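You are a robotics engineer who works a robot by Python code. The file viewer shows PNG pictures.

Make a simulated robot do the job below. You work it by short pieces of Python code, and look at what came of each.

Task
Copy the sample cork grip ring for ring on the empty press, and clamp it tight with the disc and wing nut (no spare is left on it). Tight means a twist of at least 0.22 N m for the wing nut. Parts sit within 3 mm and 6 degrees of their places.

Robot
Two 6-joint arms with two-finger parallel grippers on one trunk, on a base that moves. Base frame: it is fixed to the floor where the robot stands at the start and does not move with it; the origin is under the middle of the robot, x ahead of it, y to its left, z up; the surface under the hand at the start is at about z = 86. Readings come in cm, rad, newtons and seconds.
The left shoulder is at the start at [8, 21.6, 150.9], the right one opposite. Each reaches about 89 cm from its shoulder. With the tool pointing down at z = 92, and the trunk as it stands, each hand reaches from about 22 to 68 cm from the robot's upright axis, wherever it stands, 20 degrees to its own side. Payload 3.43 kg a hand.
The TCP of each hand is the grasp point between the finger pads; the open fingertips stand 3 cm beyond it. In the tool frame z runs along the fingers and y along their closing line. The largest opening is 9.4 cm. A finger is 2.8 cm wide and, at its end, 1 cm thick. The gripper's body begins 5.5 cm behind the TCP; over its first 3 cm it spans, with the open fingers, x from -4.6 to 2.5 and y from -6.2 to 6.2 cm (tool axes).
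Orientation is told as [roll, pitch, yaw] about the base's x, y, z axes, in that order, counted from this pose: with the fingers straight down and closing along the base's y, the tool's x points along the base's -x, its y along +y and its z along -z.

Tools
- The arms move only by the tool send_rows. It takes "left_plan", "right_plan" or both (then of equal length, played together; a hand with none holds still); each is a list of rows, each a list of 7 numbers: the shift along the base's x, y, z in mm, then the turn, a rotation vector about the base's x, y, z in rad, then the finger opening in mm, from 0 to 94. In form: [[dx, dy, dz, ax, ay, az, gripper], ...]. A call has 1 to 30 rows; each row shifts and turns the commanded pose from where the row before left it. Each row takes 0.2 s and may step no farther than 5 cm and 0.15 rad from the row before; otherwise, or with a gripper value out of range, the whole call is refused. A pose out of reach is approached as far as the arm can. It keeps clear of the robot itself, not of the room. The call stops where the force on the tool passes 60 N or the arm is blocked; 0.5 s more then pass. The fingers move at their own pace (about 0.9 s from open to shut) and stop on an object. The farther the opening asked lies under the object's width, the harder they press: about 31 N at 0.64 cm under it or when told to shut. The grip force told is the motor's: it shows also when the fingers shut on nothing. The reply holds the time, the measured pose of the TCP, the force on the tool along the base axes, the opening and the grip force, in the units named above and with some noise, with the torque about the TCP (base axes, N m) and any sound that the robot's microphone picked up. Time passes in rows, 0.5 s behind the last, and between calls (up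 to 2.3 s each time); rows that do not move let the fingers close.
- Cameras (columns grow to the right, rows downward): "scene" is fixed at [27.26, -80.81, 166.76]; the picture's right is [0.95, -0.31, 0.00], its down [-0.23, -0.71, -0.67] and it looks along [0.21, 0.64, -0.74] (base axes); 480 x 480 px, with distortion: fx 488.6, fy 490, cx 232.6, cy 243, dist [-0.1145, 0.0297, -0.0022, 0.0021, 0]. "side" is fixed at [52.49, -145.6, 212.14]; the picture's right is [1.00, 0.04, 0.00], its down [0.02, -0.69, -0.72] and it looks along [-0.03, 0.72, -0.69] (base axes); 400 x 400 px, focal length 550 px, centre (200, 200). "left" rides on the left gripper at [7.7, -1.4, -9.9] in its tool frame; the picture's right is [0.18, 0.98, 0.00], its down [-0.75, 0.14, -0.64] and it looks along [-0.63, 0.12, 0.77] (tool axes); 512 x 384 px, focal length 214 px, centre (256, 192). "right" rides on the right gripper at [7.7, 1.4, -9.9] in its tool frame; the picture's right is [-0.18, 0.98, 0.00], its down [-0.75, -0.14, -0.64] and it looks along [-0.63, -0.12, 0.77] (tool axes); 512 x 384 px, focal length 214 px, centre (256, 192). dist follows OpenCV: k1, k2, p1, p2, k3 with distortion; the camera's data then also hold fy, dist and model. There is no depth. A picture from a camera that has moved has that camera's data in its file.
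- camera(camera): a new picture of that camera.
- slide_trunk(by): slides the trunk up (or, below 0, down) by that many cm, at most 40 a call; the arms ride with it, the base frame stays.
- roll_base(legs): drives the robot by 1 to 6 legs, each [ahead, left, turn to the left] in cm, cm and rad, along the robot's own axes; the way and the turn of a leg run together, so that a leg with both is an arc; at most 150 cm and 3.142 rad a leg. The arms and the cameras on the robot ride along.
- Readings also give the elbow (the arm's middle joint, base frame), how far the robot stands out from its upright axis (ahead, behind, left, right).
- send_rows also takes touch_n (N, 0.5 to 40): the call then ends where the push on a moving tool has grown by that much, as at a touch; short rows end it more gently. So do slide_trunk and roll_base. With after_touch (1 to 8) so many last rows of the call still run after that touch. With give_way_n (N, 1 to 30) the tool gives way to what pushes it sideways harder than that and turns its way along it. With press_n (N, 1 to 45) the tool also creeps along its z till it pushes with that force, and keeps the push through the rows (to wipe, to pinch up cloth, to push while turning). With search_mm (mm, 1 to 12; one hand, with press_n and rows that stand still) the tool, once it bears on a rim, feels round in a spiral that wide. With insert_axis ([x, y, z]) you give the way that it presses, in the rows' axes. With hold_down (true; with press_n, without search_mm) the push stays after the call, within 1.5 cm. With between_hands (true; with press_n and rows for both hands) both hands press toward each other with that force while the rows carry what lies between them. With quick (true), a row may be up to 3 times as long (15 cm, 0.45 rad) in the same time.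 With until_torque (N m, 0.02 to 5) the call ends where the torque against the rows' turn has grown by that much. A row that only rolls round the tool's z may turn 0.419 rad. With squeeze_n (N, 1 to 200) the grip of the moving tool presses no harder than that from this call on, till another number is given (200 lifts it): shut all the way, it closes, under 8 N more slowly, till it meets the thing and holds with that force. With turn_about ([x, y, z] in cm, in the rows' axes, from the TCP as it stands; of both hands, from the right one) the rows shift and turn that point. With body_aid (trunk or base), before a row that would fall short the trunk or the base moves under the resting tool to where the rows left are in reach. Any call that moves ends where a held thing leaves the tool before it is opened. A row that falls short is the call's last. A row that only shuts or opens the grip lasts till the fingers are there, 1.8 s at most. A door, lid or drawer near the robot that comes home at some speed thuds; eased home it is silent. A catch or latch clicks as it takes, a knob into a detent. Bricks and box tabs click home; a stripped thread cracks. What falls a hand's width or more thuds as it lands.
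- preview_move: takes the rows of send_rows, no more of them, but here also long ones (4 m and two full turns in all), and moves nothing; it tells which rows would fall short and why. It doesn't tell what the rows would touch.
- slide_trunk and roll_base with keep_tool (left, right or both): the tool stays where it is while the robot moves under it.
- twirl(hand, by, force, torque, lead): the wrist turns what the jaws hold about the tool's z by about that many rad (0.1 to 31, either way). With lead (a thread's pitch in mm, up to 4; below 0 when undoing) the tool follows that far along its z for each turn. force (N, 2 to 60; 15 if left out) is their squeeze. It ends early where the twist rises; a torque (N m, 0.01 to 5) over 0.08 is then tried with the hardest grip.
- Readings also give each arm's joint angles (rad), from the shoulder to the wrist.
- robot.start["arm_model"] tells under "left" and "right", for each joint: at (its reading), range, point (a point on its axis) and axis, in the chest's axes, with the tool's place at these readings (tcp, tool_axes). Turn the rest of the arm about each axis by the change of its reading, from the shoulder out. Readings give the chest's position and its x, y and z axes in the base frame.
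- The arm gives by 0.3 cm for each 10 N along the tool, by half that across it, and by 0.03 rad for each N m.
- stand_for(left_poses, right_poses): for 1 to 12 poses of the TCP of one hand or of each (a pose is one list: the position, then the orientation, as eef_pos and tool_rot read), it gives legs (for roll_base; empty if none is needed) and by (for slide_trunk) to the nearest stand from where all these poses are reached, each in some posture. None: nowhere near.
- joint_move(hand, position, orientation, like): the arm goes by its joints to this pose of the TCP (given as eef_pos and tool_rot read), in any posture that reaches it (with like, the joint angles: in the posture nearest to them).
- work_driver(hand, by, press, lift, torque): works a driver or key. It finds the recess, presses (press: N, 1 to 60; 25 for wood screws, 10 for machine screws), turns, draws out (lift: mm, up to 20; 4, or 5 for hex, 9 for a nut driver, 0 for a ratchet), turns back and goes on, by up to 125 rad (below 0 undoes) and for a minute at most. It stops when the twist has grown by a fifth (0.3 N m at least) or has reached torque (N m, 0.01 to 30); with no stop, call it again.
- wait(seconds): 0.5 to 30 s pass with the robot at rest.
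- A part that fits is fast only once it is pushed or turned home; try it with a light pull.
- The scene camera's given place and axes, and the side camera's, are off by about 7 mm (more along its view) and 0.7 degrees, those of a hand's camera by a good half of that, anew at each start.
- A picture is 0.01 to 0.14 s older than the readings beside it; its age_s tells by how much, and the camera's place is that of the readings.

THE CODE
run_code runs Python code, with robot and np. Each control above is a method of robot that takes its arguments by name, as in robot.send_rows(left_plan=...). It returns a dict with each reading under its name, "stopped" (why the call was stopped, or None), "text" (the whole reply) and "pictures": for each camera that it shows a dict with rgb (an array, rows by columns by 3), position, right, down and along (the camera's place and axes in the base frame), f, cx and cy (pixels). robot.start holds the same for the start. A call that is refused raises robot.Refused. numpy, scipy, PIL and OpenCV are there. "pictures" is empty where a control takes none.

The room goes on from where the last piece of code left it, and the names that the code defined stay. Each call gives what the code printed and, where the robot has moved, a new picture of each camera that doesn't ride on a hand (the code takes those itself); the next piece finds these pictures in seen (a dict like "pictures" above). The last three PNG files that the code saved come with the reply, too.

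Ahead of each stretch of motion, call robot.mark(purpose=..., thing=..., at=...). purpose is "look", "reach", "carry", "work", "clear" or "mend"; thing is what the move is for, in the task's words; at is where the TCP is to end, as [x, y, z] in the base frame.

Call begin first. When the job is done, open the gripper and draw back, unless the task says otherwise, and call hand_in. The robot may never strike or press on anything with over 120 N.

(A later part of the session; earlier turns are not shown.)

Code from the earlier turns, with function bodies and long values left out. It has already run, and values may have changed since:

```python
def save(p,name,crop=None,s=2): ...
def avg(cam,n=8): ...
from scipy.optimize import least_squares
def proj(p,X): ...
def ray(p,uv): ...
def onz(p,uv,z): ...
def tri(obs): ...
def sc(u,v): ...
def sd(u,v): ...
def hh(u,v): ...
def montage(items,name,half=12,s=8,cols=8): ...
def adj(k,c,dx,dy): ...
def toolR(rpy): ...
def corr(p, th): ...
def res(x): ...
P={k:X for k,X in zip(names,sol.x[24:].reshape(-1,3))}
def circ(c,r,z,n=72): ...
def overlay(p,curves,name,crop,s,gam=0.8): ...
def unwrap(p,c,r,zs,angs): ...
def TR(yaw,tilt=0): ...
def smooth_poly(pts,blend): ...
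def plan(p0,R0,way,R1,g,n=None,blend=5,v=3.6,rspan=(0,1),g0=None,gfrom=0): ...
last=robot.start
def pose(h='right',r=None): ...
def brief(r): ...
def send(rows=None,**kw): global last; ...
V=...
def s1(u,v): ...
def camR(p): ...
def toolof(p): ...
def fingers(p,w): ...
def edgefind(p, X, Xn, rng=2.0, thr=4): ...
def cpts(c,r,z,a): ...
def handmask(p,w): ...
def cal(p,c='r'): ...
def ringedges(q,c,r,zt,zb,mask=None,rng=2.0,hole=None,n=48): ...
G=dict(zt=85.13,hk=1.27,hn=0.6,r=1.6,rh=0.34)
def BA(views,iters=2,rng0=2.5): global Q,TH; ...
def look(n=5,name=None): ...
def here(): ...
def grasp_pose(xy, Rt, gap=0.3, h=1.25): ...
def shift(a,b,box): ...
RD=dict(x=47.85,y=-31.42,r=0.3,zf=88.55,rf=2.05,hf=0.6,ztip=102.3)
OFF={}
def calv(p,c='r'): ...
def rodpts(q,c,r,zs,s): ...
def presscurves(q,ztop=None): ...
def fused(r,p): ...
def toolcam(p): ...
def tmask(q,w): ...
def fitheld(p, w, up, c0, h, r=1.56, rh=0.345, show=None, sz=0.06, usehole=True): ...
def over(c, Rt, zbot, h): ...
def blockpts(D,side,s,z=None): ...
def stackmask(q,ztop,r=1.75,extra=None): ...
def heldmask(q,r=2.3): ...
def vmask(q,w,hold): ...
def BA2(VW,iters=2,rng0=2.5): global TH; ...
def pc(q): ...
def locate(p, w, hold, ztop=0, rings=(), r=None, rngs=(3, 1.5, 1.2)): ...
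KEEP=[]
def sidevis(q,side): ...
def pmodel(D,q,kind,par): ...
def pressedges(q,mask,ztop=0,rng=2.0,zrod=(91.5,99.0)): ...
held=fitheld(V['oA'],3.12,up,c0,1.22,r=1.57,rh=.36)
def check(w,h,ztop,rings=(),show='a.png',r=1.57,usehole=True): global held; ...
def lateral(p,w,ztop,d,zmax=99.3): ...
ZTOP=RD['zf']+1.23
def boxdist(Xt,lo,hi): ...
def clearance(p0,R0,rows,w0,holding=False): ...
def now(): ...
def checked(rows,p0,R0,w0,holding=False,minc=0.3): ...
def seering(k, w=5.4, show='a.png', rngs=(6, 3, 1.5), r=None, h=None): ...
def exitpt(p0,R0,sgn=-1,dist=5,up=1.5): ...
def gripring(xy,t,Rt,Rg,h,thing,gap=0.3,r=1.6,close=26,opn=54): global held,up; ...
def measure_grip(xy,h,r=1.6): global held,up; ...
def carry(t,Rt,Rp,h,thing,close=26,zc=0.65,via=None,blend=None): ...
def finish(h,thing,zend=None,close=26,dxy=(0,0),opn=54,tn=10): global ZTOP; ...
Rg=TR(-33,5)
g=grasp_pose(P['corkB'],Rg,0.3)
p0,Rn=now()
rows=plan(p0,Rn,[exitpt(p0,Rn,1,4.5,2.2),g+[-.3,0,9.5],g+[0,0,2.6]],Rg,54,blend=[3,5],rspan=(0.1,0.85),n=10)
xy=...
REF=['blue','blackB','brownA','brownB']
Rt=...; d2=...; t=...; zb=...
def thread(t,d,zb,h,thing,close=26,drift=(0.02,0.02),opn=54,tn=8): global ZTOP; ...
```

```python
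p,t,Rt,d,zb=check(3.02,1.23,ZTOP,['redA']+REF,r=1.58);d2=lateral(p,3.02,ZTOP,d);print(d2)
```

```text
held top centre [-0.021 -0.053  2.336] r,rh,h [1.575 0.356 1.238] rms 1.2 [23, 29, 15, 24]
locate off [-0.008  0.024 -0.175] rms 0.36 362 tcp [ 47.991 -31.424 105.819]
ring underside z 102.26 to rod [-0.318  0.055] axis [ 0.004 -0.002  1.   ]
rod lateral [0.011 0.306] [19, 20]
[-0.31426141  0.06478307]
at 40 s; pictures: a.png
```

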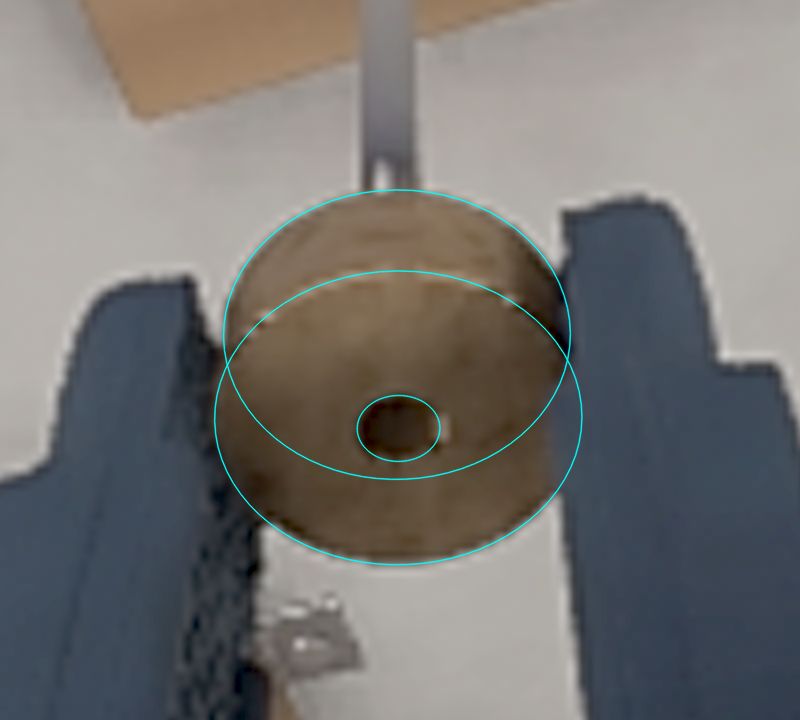

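```python
robot.mark(purpose='mend',thing='cork ring',at=[47.68,-31.36,106.0])
send([[-0.5,.2,2,0,0,0,26],[-1.5,.5,0.5,0,0,0,26],[-1,.3,0,0,0,0,26]])
p,t,Rt,d,zb=check(3.02,1.23,ZTOP,['redA']+REF,r=1.58,show=None);d2=lateral(p,3.02,ZTOP,d);print(d2)
```

```text
t 40.4 stop None pos [ 47.58 -31.4  106.12] rot [  0.    -4.87 -11.52] F [-0.3, 0.1, -0.8] T [-0.03, -0.02, 0.01] w 3.02 gf 20.6
   ["right joints allow a turn about the tool's z of: [2.967, -2.967]"]
held top centre [-0.021 -0.052  2.336] r,rh,h [1.575 0.358 1.239] rms 1.17 [23, 29, 15, 24]
locate off [0.036 0.186 0.013] rms 0.4 359 tcp [ 47.602 -31.325 106.084]
ring underside z 102.53 to rod [ 0.073 -0.041] axis [ 0.005 -0.     1.   ]
rod lateral [-0.023  0.301] [18, 18]
[ 0.06461477 -0.06217169]
at 40 s; pictures: scene, side
```

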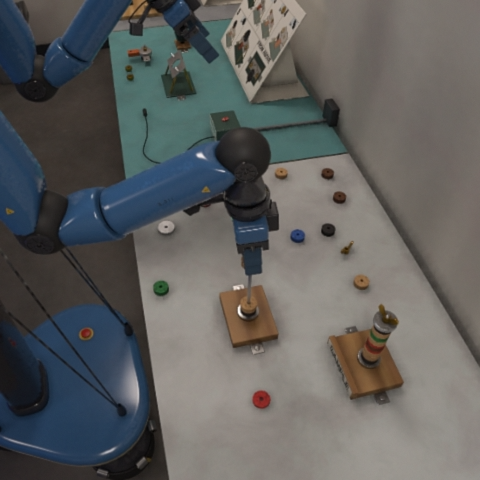

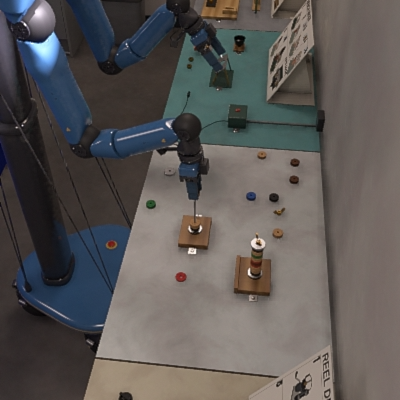

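```python
ok=thread(t,np.array([0.01,-0.04]),zb,1.23,'cork ring')
```

```text
t 43.2 stop stopped in row 11 (right hand): the force on the tool changed by as much as was asked; the commanded pose now lies on the row's line, as far along as the tool got pos [ 47.81 -31.58 103.71] rot [  0.    -4.98 -11.52] F [0.1, 0.1, 0.5] T [0.01, 0.02, -0.03] w 3.02 gf 20.6
   ["right joints allow a turn about the tool's z of: [2.967, -2.967]", "stopped in row 11 (right hand): the force on the tool changed by as much as was asked; the commanded pose now lies on the row's line, as far along as the tool got"]
at 43 s; pictures: scene, side, c.png
```

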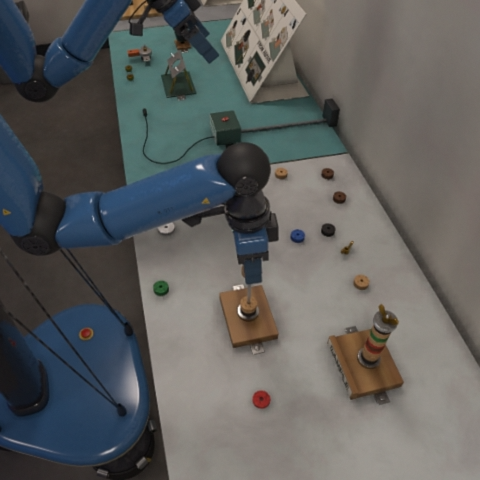

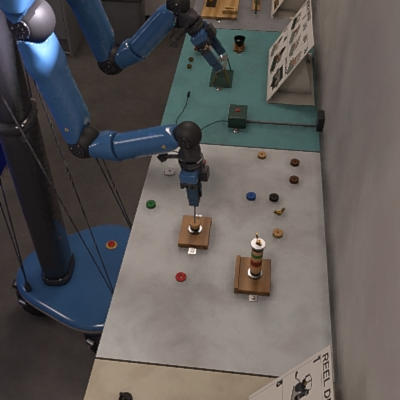

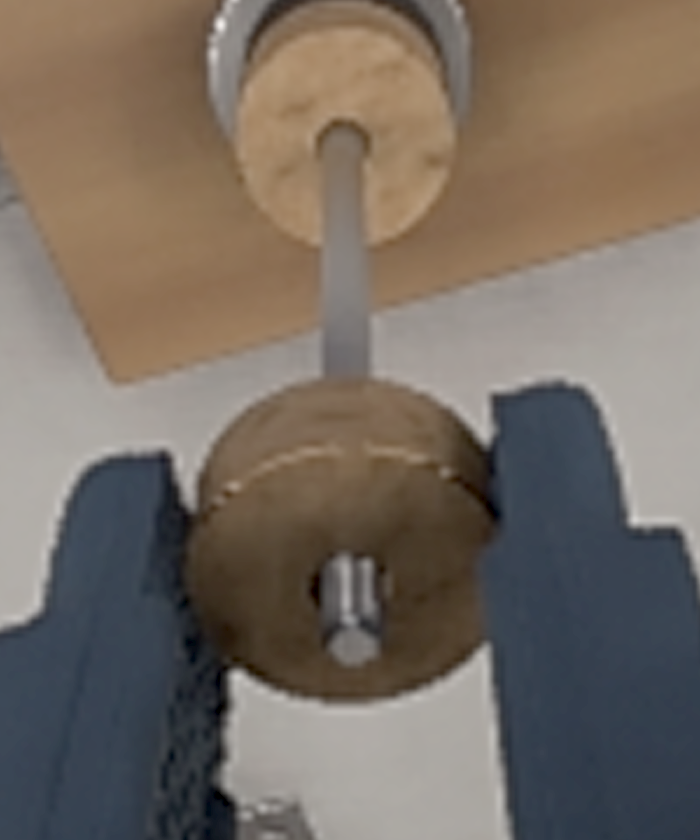

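```python
p,t,Rt,d,zb=check(3.02,1.23,ZTOP,['redA']+REF,r=1.58,usehole=False,show='b.png');d2=lateral(p,3.02,ZTOP,d,97);print(d2)
robot.mark(purpose='carry',thing='cork ring',at=[47.7,-31.4,97.5])
def finish(h,thing,dxy=(0,0),close=26,opn=54,tn=10):
    global ZTOP
    t,Rt=now();zb=(t+Rt@held)[2]-h
    zend=max(97.5,t[2]-(zb-ZTOP)+0.15);D=(t[2]-zend)*10-1;n=int(np.ceil(D/5))
    send([[dxy[0]*10,dxy[1]*10,-1,0,0,0,close]]+[[0,0,-D/n,0,0,0,close]]*n,touch_n=tn)
    if last['stopped'] and last['right_eef_pos'][2]>zend+0.35:
        overlay(cal(look(4)),[],'c.png',(205,80,305,200),7,.6);return False
    robot.mark(purpose='clear',thing=thing,at=[float(v) for v in last['right_eef_pos']])
    send([[0,0,0,0,0,0,opn]]);ZTOP+=h
    p=look(4);q=cal(p);c=(RD['x'],RD['y']);overlay(q,[circ(c,1.6,ZTOP)],'c.png',(176,50,336,230),4.5,.65);return True
ok=finish(1.23,'cork ring',np.clip(d2,-.12,.12))
```

```text
held top centre [-0.048 -0.052  2.338] r,rh,h [1.557 0.36  1.313] rms 0.76 [24, 29, 13]
locate off [-0.024 -0.039 -0.04 ] rms 0.35 326 tcp [ 47.731 -31.401 103.6  ]
ring underside z 100.04 to rod [-0.081  0.039] axis [ 0.005 -0.     1.   ]
rod lateral [-0.009  0.295] [14, 14]
[-0.08436188  0.03124751]
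t 46.3 stop None pos [ 47.74 -31.49  97.56] rot [  0.    -5.16 -11.52] F [2.4, 1.0, 1.4] T [0.04, -0.09, 0.02] w 3.02 gf 21.0
   ["right joints allow a turn about the tool's z of: [2.967, -2.967]"]
t 47.1 stop None pos [ 47.46 -31.55  97.51] rot [  0.    -5.16 -11.52] F [-0.2, -0.3, -0.4] T [-0.01, -0.01, 0.01] w 5.43 gf 0.0
   ["right joints allow a turn about the tool's z of: [2.967, -2.967]"]
at 47 s; pictures: scene, side, b.png, c.png
```

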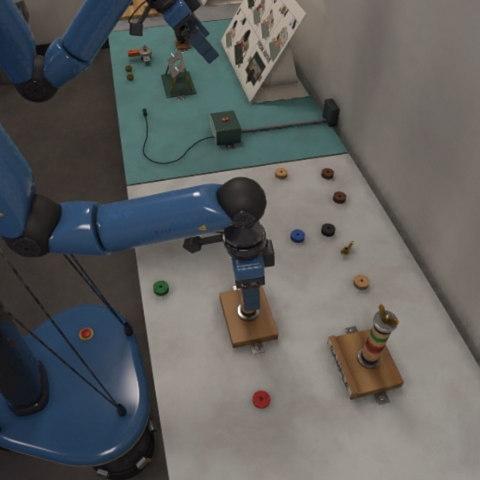

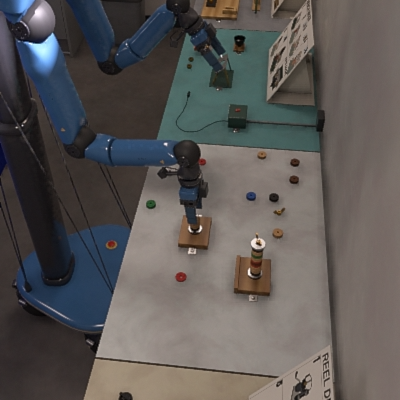

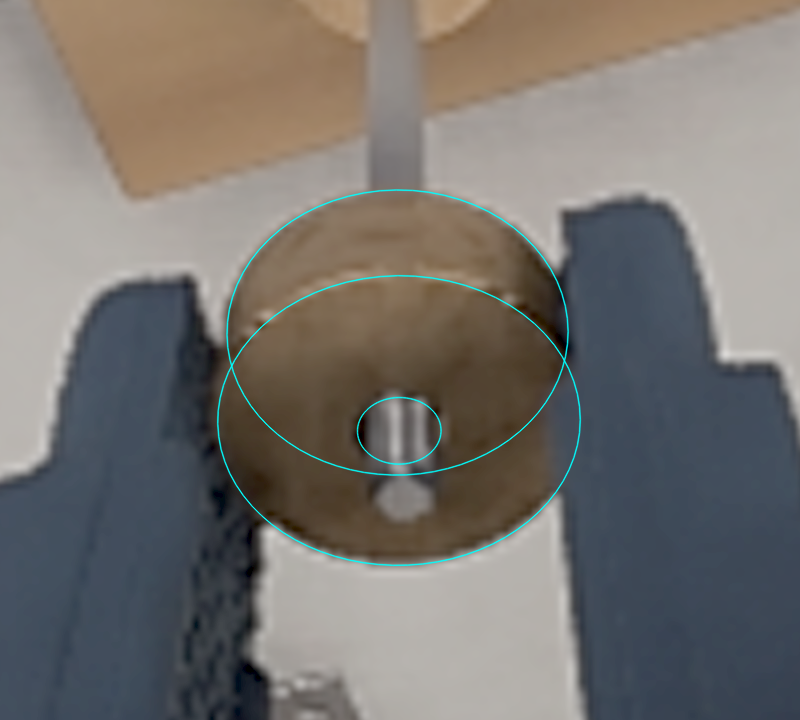

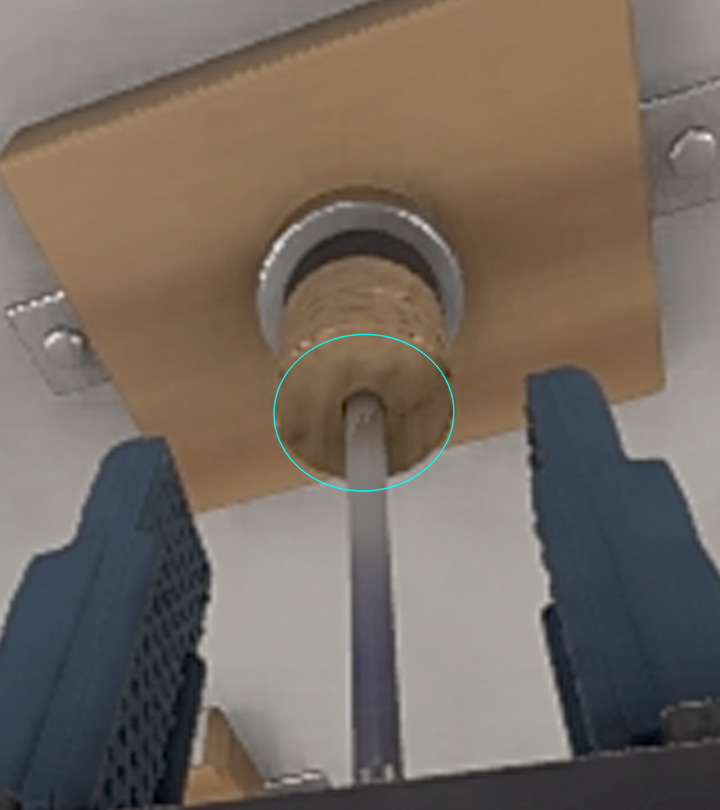

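```python
Rg=TR(-14,4);g=grasp_pose(P['redA'],Rg,0.1,0.59)
p0,Rn=now()
rows=plan(p0,Rn,[exitpt(p0,Rn,-1,6,2),g+[-.8,3,8.5],g+[0,0,2.2]],Rg,54,blend=[3,4],n=11)
if checked(rows,p0,Rn,5.4):
    robot.mark(purpose='reach',thing='red ring',at=g.tolist());send(rows)
    xy,t,Rt,good=seering('redA');print(t,g)
```

```text
11 rows {'rod': (0.58, 0), 'stack': (2.7, 0), 'block': (6.83, 8), 'sample': (12.53, 10)} every row is in reach
t 49.8 stop None pos [ 44.38 -48.41  91.06] rot [  0.11  -4.01 -13.75] F [0.1, 0.1, -0.8] T [0.01, 0.03, -0.03] w 5.43 gf 0.0
   ["right joints allow a turn about the tool's z of: [3.316, -2.443]"]
redA at [ 44.402 -48.378   1.607] was [ 44.35 -48.44] rms 0.61 49
[ 44.33505701 -48.36240058  91.05666051] [ 44.15450478 -48.38968714  88.75156217]
at 50 s; pictures: scene, side, a.png
```

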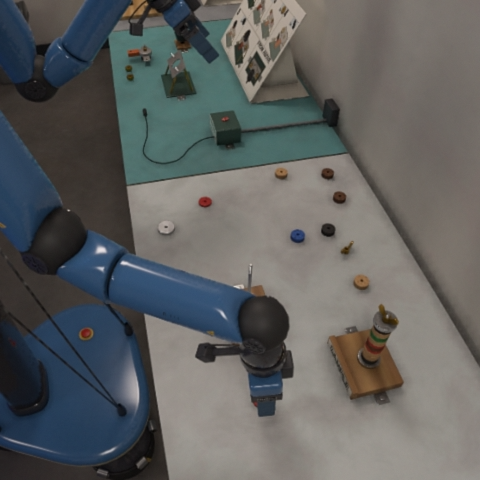

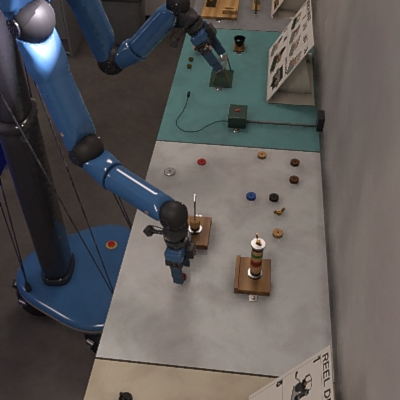

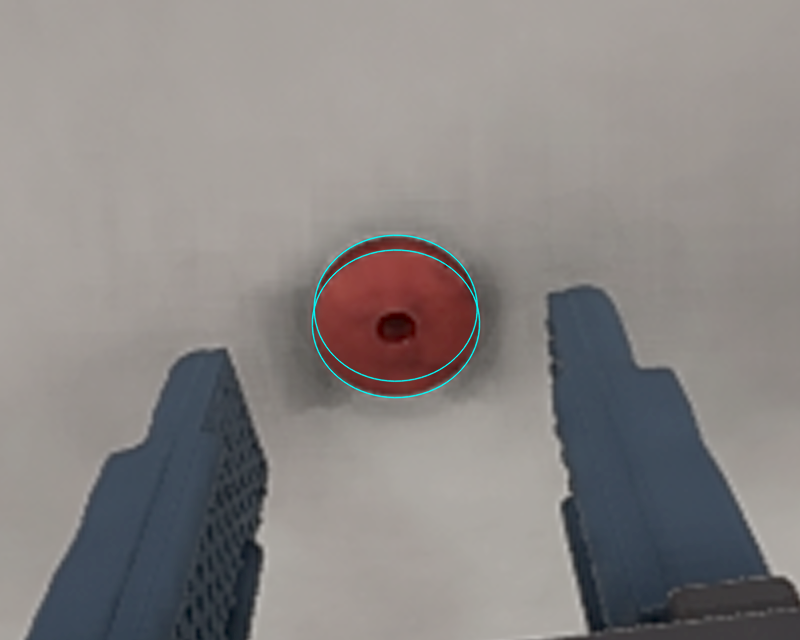

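```python
def gripthin(xy,t,Rg,h,thing,close=26,opn=54,r=1.6):
    g=grasp_pose(xy,Rg,0.0,h);robot.mark(purpose='reach',thing=thing,at=g.tolist())
    D=(t[2]-g[2])*10-4;n=int(np.ceil(D/5));dxy=(g-t)[:2]*10*.8
    rows=[[dxy[0]/n,dxy[1]/n,-D/n,0,0,0,opn]]*n+[[0,0,-1.5,0,0,0,opn]]*6+[[0,0,0.9,0,0,0,opn],[0,0,0,0,0,0,close]]
    send(rows,touch_n=2.5,after_touch=2);print('touch expected at',g[2])
    return measure_grip(xy,h,r)
t,Rt=gripthin(xy,t,Rg,0.59,'red ring');print(t)
```

```text
t 53.0 stop None pos [ 44.28 -48.31  89.23] rot [  0.    -4.01 -13.75] F [-0.3, -0.7, 0.0] T [-0.01, 0.02, 0.01] w 3.09 gf 24.2
   ["right joints allow a turn about the tool's z of: [3.316, -2.443]", 'a touch in row 7; it went on from row 12']
touch expected at 88.65156216834467
expected [ 0.004 -0.036  3.04 ]
held top centre [-0.08  -0.056  3.046] r,rh,h [1.597 0.346 0.518] rms 0.71 [25, 27, 11, 24]
[ 44.21163361 -48.29094431  89.1840023 ]
at 53 s; pictures: scene, side, b.png
```

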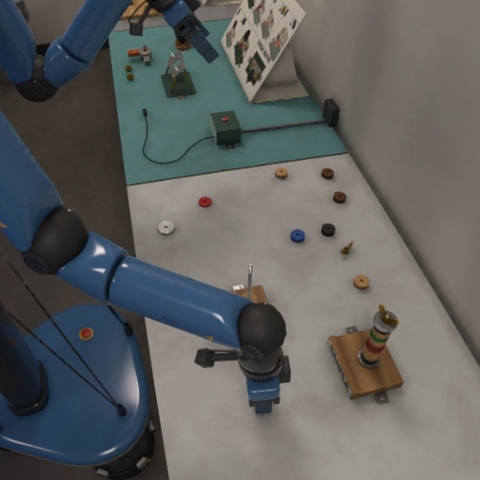

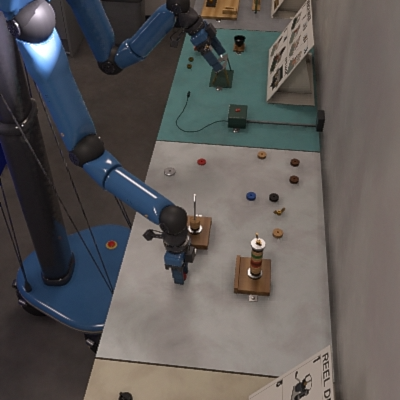

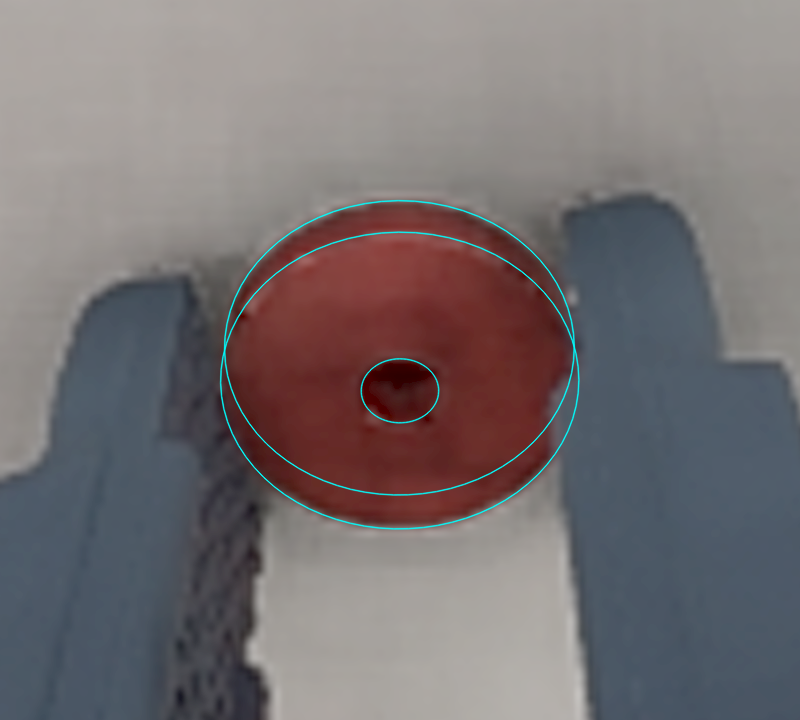

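```python
FO=np.array([-.25,-.05,.45])
def grasp_pose(xy,Rt,gap=0.2,h=1.25):
    low=max(-(Rt@(FO+[s*1.4,0,3.0]))[2] for s in(-1,1));z=G['zt']+gap+low
    zc=G['zt']+(gap+h)/2;o=Rt@FO;d=Rt[:,2];s=(zc-z-o[2])/d[2]
    return np.r_[np.array(xy[:2])-s*d[:2]-o[:2],z]
_clear=clearance
def clearance(p0,R0,rows,w0,holding=False): return _clear(p0+R0@(FO*[1,1,0.3 if holding else 1]),R0,rows,w0,holding)
def carry(t,Rt,Rp,h,thing,close=26,zc=0.55,via=None,blend=None,sink=0.6,n=None,rspan=(0,1)):
    tg=over(held,Rp,RD['ztip']+zc+sink,h);u=t-tg;u[2]=0;L=np.linalg.norm(u);u/=L
    way=via(tg) if via else [t+[0,0,7]-u*.7,tg+u*min(8,L*.5)+[0,0,.2],tg]
    rows=plan(t,Rt,way,Rp,close,blend=blend or [6,5],v=3.0,n=n,rspan=rspan)+[[0,0,-sink*10/3,0,0,0,close]]*3
    if checked(rows,t,Rt,last['right_grip_width'],True,0.0):
        robot.mark(purpose='carry',thing=thing,at=(tg-[0,0,sink]).tolist());send(rows);print('aimed',(tg-[0,0,sink]).round(2));return True
if carry(t,Rt,TR(-13,4),0.57,'red ring'):
    w=last['right_grip_width']
    p,t,Rt,d,zb=check(w,0.55,ZTOP,REF,r=1.59);d2=lateral(p,w,ZTOP,d);print(d2)
```

```text
16 rows {'rod': (0.18, 15), 'stack': (9.75, 0), 'block': (7.8, 0), 'sample': (11.24, 0)} every row is in reach
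t 56.7 stop None pos [ 47.63 -31.51 106.33] rot [ -0.11  -4.01 -13.18] F [0.4, 0.7, -0.5] T [0.02, -0.03, -0.02] w 3.09 gf 23.9
   ["right joints allow a turn about the tool's z of: [2.967, -2.967]"]
aimed [ 47.61 -31.35 106.4 ]
held top centre [-0.083 -0.05   3.047] r,rh,h [1.586 0.349 0.533] rms 0.81 [27, 29, 10, 19]
locate off [ 0.119 -0.049 -0.013] rms 0.34 300 tcp [ 47.615 -31.352 106.353]
ring underside z 102.77 to rod [-0.015  0.014] axis [-0.003  0.003  1.   ]
rod lateral [0.007 0.304] [18, 16]
[-0.01233053  0.02022671]
at 57 s; pictures: scene, side, a.png
```

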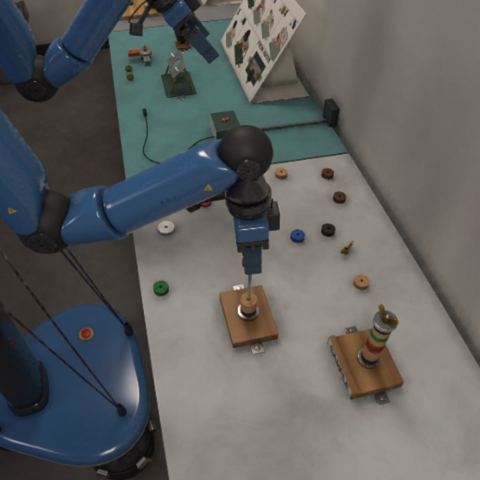

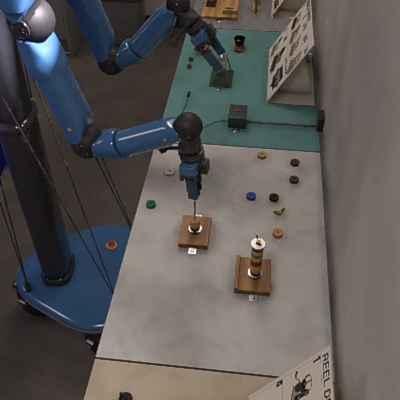

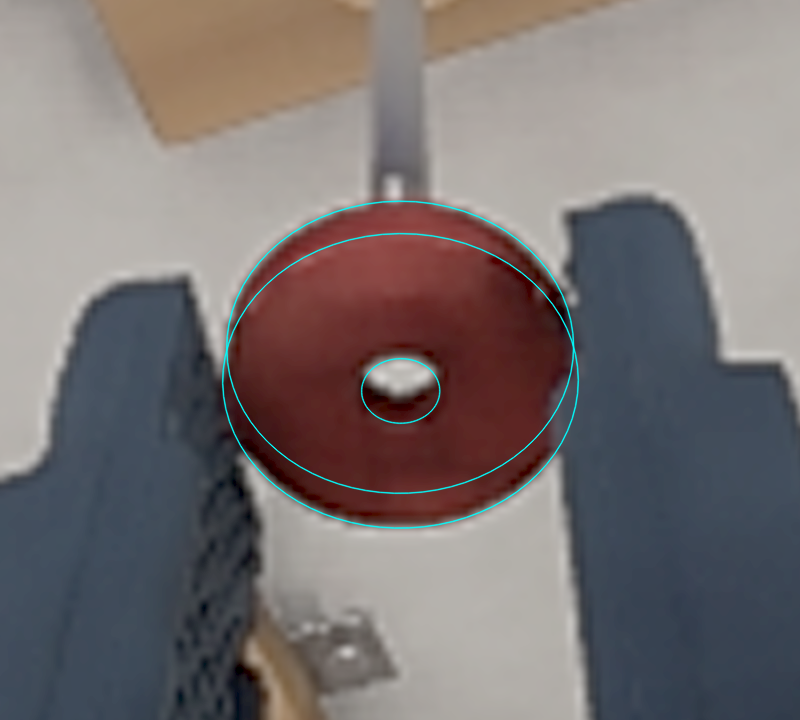

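```python
def stage1(t,d,zb,thing,close=26,zto=100.5,tn=5):
    robot.mark(purpose='carry',thing=thing,at=[float(t[0]+d[0]),float(t[1]+d[1]),float(max(97.55,t[2]-zb+ZTOP+.15))])
    D=(zb-zto)*10;first=max(0.0,(zb-RD['ztip'])*10-3.5)
    rows=[[d[0]*5.5,d[1]*5.5,-first*.4,0,0,0,close],[d[0]*3,d[1]*3,-first*.6,0,0,0,close]]+[[0,0,-2,0,0,0,close]]*3
    rest=D-first-6;n=int(np.ceil(rest/3.2));rows+=[[0,0,-rest/n,0,0,0,close]]*n
    send(rows,touch_n=tn);return not last['stopped']
def finish(t,zb,h,thing,dxy=(0,0),close=26,opn=54,tn=9):
    global ZTOP
    zend=max(97.6,t[2]-(zb-ZTOP)+0.15);D=(t[2]-zend)*10
    rows=[[dxy[0]*8.5,dxy[1]*8.5,-1,0,0,0,close],[0,0,-2,0,0,0,close],[0,0,-3,0,0,0,close]];D-=6;n=int(np.ceil(D/5))
    send(rows+[[0,0,-D/n,0,0,0,close]]*n,touch_n=tn)
    if last['stopped'] and last['right_eef_pos'][2]>zend+0.4:
        overlay(cal(look(4)),[],'c.png',(205,80,305,200),7,.6);return False
    robot.mark(purpose='clear',thing=thing,at=[float(v) for v in last['right_eef_pos']])
    send([[0,0,0,0,0,0,opn]]);ZTOP+=h
    p=look(4);locate(p,opn/10,0,ZTOP,[k for k in REF if k!='brownA'],r=last);q=calv(p);c=(RD['x'],RD['y']);overlay(q,[circ(c,1.59,ZTOP)],'c.png',(176,50,336,230),4.5,.65);return True
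def place(t,d2,zb,h,thing,r=1.59,close=26,opn=54):
    if not stage1(t,d2,zb,thing,close): return False
    w=last['right_grip_width']
    p,t,Rt,d,zb=check(w,h,ZTOP,REF,r=r,usehole=False,show='b.png')
    d2=lateral(p,w,ZTOP,d,97.3) if ZTOP<95 else d;print('mid offset',d2)
    return finish(t,zb,h,thing,np.clip(d2,-.12,.12),close,opn)
ok=place(t,d2,zb,0.57,'red ring')
```

```text
t 59.1 stop None pos [ 47.61 -31.44 104.17] rot [ -0.11  -4.01 -13.18] F [-0.4, 0.1, 0.5] T [0.0, 0.02, 0.03] w 3.09 gf 24.2
   ["right joints allow a turn about the tool's z of: [2.967, -2.967]"]
held top centre [-0.091 -0.055  3.048] r,rh,h [1.58  0.36  0.562] rms 0.7 [27, 29, 10]
locate off [ 0.061  0.116 -0.019] rms 0.36 264 tcp [ 47.655 -31.357 104.138]
ring underside z 100.53 to rod [-0.058  0.026] axis [-0.002  0.003  1.   ]
rod lateral [0.002 0.312] [15, 10]
mid offset [-0.05754364  0.02750806]
t 62.5 stop None pos [ 47.71 -31.37  97.62] rot [ -0.23  -3.9  -13.18] F [-1.8, -0.3, 0.3] T [-0.04, 0.05, 0.01] w 3.09 gf 24.1
   ["right joints allow a turn about the tool's z of: [2.967, -2.967]"]
t 63.3 stop None pos [ 47.63 -31.4   97.67] rot [ -0.23  -3.9  -13.18] F [0.7, 0.3, 0.3] T [-0.05, -0.01, -0.04] w 5.37 gf 0.0
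   ["right joints allow a turn about the tool's z of: [2.967, -2.967]"]
locate off [ 0.033  0.001 -0.109] rms 0.47 200 tcp [ 47.672 -31.315  97.656]
at 63 s; pictures: scene, side, b.png, c.png
```

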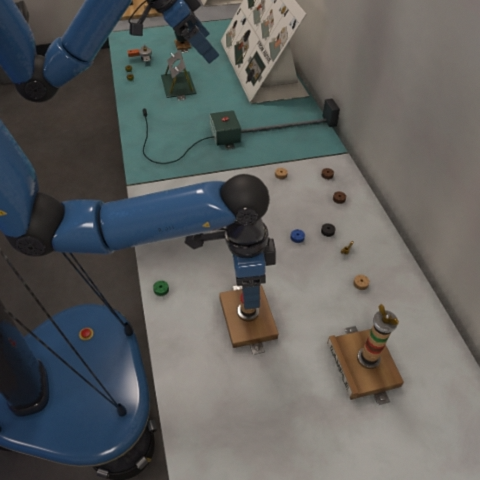

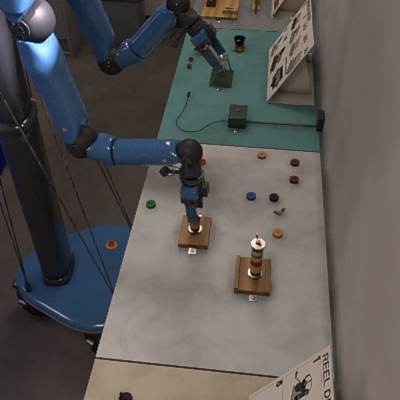

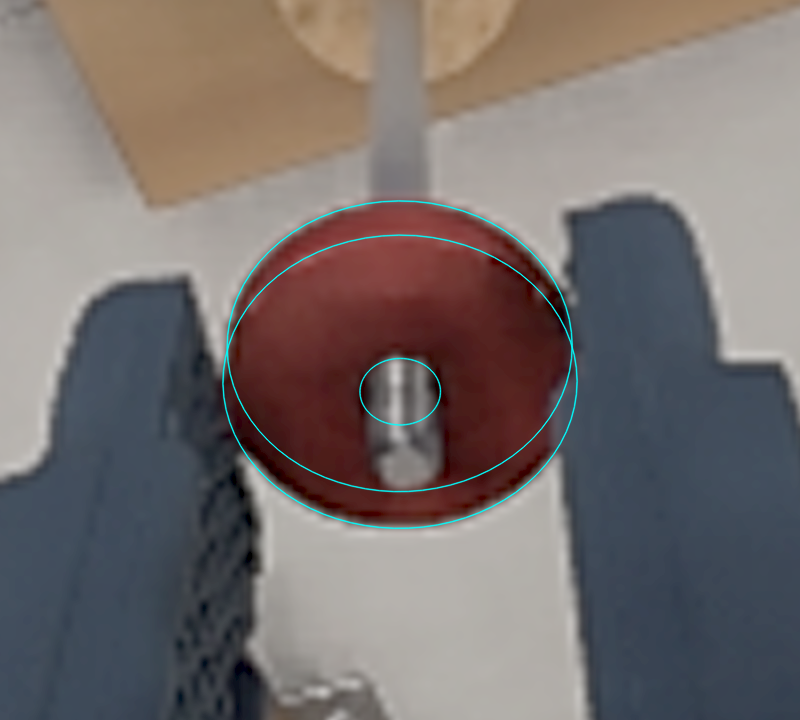

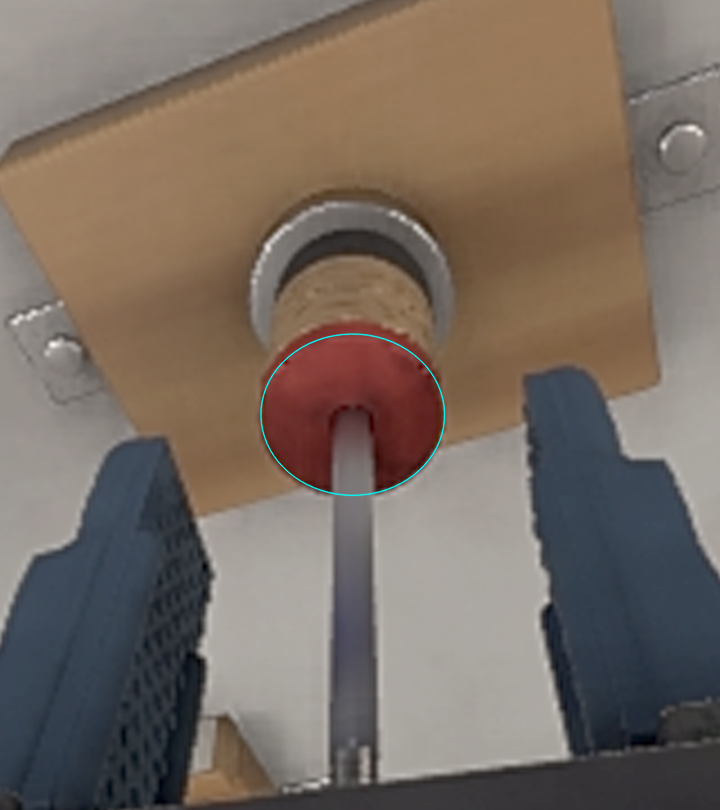

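```python
p0,Rn=now()
rows=plan(p0,Rn,[exitpt(p0,Rn,1,4.5,2.6),[59,-34,104.5]],TR(-19,11),54,blend=[3],rspan=(0.15,1),n=8)
if checked(rows,p0,Rn,5.4):
    robot.mark(purpose='reach',thing='brown ring',at=[80.0,-6.0,89.5]);send(rows)
    th=0.25;A=np.array([[np.sin(th),-(1-np.cos(th))],[1-np.cos(th),np.sin(th)]])/th;al=np.linalg.solve(A,[2.8,21]);print(al)
    last=robot.roll_base(legs=[[float(al[0]),float(al[1]),th]]);print(last['text'])
    save(look(4),'r.png')
```

```text
8 rows {'rod': (0.3, 0), 'stack': (2.0, 0), 'block': (7.09, 0), 'sample': (8.48, 7)} every row is in reach
t 65.4 stop None pos [ 59.25 -34.04 104.43] rot [  0.11 -10.89 -18.79] F [0.1, 0.4, -0.2] T [-0.01, -0.02, -0.01] w 5.37 gf 0.1
   ["right joints allow a turn about the tool's z of: [2.793, -2.967]"]
[ 5.41040145 20.5405109 ]
time: 67.6
left_eef_pos: [49.92, 50.77, 120.6]
left_tool_rot: [-0.003, -0.63, 0.171]
left_force: [-0.4, 0.1, 0.8]
left_torque: [-0.02, 0.01, -0.03]
left_grip_width: 9.41
left_gripper_force: 0.1
left_joint angles: [-0.112, 0.164, 0.0, 2.262, -0.016, -1.796, 0.017]
left_elbow: [14.34, 45.29, 115.85]
right_eef_pos: [68.76, 3.01, 104.54]
right_tool_rot: [-0.002, -0.191, -0.073]
right_force: [0.1, 0.4, -0.2]
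right_torque: [0.0, 0.01, 0.01]
right_grip_width: 5.37
right_gripper_force: 0.1
right_joint angles: [0.232, 0.396, 0.0, 1.471, -0.017, -1.677, 0.091]
right_elbow: [33.42, 2.54, 118.69]
trunk travel left (down, up): [-84.0, 0.0]
robot x, y, heading: [3.16, 21.05, 0.253]
stands out: [63.0, 38.1, 35.9, 38.9]
chest position: [2.91, 21.07, 150.86]
chest axes: [[0.9679, 0.2515, -0.0009], [-0.2515, 0.9679, -0.0022], [0.0003, 0.0023, 1.0]]
at 68 s; pictures: scene, side, r.png
```

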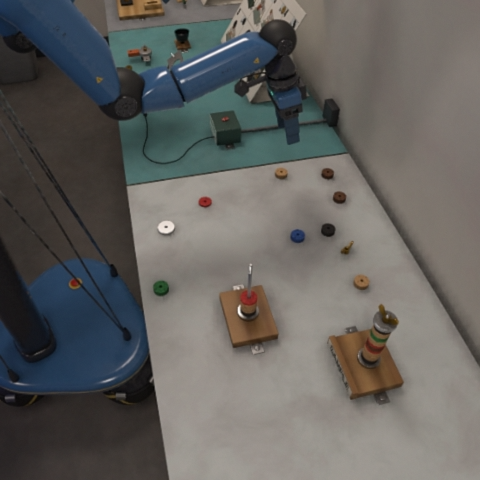

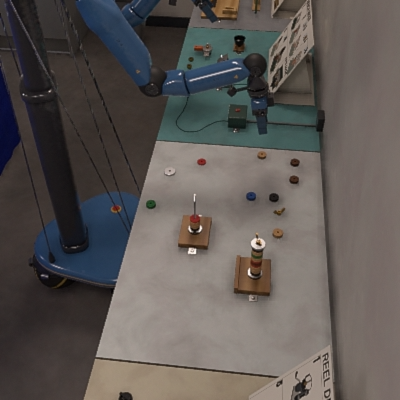

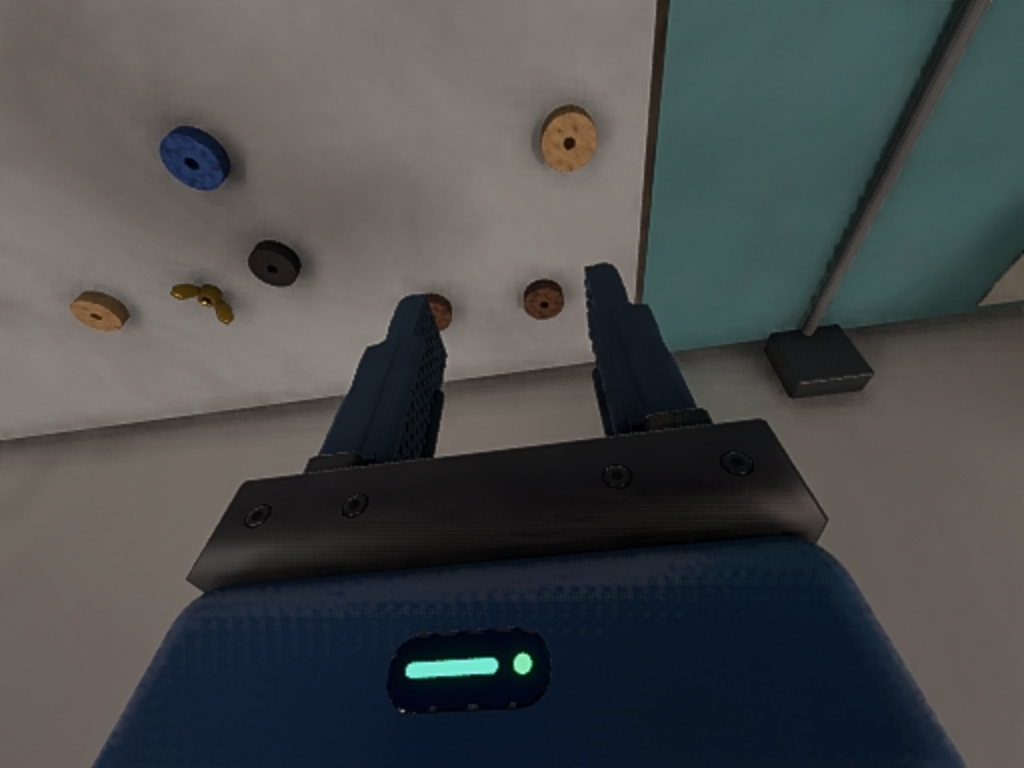

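```python
def locate_rings(p,w,rings,hold=0):
    OFF[id(p)]=np.zeros(3);KEEP.append(p);x=np.zeros(3)
    for rng in (4,2,1.2):
        q=calv(p);mask=vmask(q,w,hold);E=[]
        for k in rings: E+=[(k,)+e for e in ringedges(q,P[k],G['r'],P[k][2],G['zt'],mask,rng)]
        def res(x):
            qq=cal(p);qq['position']=qq['position']+x
            return np.concatenate([(((proj(qq,cpts(P[k],G['r'],G['zt'] if kind=='b' else P[k][2],a))-e)*nr).sum(1)+.2)/.5 for k,kind,a,e,nr in E]+[x/.3])
        so=least_squares(res,x,loss='soft_l1');x=so.x;OFF[id(p)]=x
    print('ring-based off',x.round(3),'rms',np.sqrt(np.mean(so.fun**2)).round(2),'tcp',(toolof(p)[0]+x).round(2))
V['mid']=look(8);locate_rings(V['mid'],5.37,['blue','blackB','corkC','corkD','brownB'])
Rg=TR(-8,11);g=grasp_pose(P['brownA'],Rg,0.15);print(g)
p0,Rn=now();DT=13.0
rows=plan(p0,Rn,[g+[0,0,2.6+DT]],Rg,54)
if checked(rows,p0,Rn,5.4):
    robot.mark(purpose='reach',thing='brown ring',at=g.tolist());send(rows)
    last=robot.slide_trunk(by=-DT);brief(last);print(last['left_eef_pos'],last['trunk travel left (down, up)'])
    xy,t,Rt,good=seering('brownA');print(t,robot.preview_move(right_plan=plan(t,Rt,[grasp_pose(xy,Rg,0.15)],Rg,54,n=4))['text'])
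```

```text
ring-based off [-0.057 -0.008 -0.007] rms 0.43 tcp [ 68.72   3.11 104.45]
[79.75107896 -5.95735177 89.31725508]
6 rows {'rod': (32.71, 2), 'stack': (35.46, 2), 'block': (32.16, 1), 'sample': (35.29, 5)} every row is in reach
t 69.3 stop None pos [ 79.61  -6.05 105.06] rot [  0.   -11.29  -7.73] F [0.7, 0.6, -0.1] T [0.01, 0.0, -0.01] w 5.37 gf 0.1
   ["right joints allow a turn about the tool's z of: [2.967, -2.967]"]
t 71.5 stop None pos [79.71 -5.98 92.02] rot [  0.   -11.29  -7.79] F [0.1, 0.0, -0.7] T [-0.01, -0.02, 0.03] w 5.37 gf 0.0
[49.93, 50.42, 107.51] [-71.0, 13.0]
brownA at [80.764 -6.087  1.597] was [80.58 -6.12] rms 0.33 49
[79.6456998  -5.92903068 92.0460805 ] every row is in reach
at 71 s; pictures: scene, side, a.png
```

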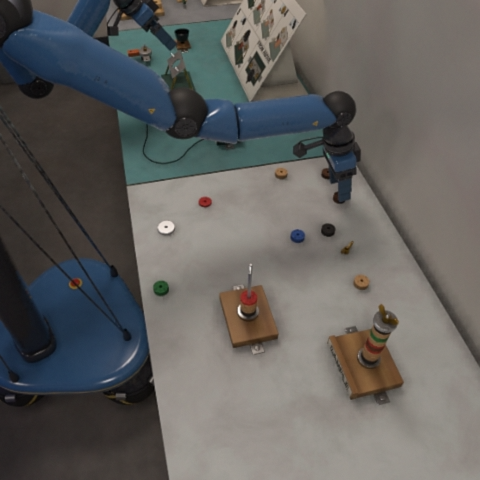

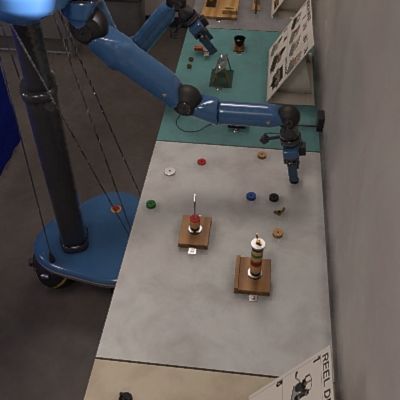

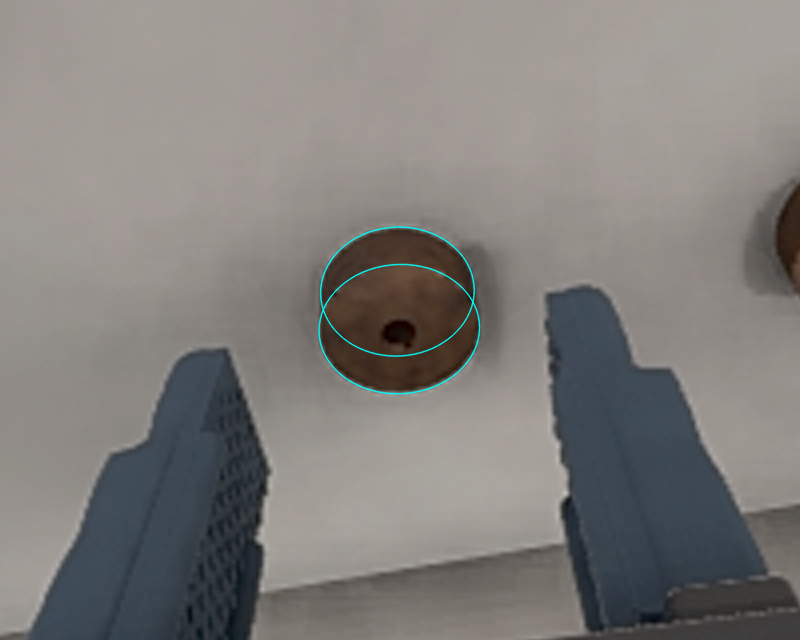

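```python
REF=['blue','blackB','brownB','corkC','corkD']
t,Rt=gripring(xy,t,Rt,Rg,1.23,'brown ring',gap=0.17,r=1.58)
if 2.95<last['right_grip_width']<3.3:
    Rp=TR(-35,11);robot.mark(purpose='carry',thing='brown ring',at=over(held,Rp,RD['ztip']+.55,1.23).tolist())
    last=robot.slide_trunk(by=DT);brief(last)
    t,Rt=now()
    if carry(t,Rt,Rp,1.23,'brown ring',via=lambda tg:[tg+[9,7,.3],tg],blend=[8]):
        w=last['right_grip_width']
        p,t,Rt,d,zb=check(w,1.23,ZTOP,REF,r=1.58);d2=lateral(p,w,ZTOP,d);print(d2)
        q=calv(p);overlay(q,pc(q)+[circ(P[k],G['r'],z) for k in REF for z in (P[k][2],G['zt'])],'c.png',(0,0,512,260),2.4,.7)
```

```text
t 74.3 stop None pos [79.89 -6.11 89.24] rot [  0.06 -10.77  -8.31] F [0.8, -0.6, 0.9] T [-0.01, -0.01, 0.01] w 3.03 gf 19.0
   ["right joints allow a turn about the tool's z of: [2.967, -2.967]"]
expected [-0.43   0.113  2.562]
held top centre [-0.377 -0.05   2.553] r,rh,h [1.573 0.356 1.215] rms 0.71 [26, 28, 12, 24]
t 76.5 stop None pos [ 79.84  -5.98 102.24] rot [  0.06 -10.77  -8.31] F [0.6, -0.8, 0.7] T [0.01, 0.03, -0.02] w 3.03 gf 18.1
22 rows {'rod': (0.32, 21), 'stack': (9.89, 21), 'block': (15.12, 21), 'sample': (18.69, 13)} every row is in reach
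t 81.2 stop None pos [ 47.41 -31.01 106.54] rot [  0.34 -11.17 -34.78] F [0.7, -1.0, 0.4] T [-0.02, -0.06, 0.0] w 3.03 gf 18.1
   ["right joints allow a turn about the tool's z of: [3.142, -2.793]"]
aimed [ 47.21 -30.93 106.46]
held top centre [-0.389 -0.052  2.557] r,rh,h [1.571 0.354 1.222] rms 0.76 [26, 28, 13, 24]
locate off [ 0.109  0.176 -0.109] rms 0.41 243 tcp [ 47.351 -30.859 106.455]
ring underside z 102.79 to rod [-0.172 -0.073] axis [-0.012  0.001  1.   ]
rod lateral [-0.007  0.309] [21, 22]
[-0.17665931 -0.07784067]
at 81 s; pictures: scene, side, b.png, a.png, c.png
```

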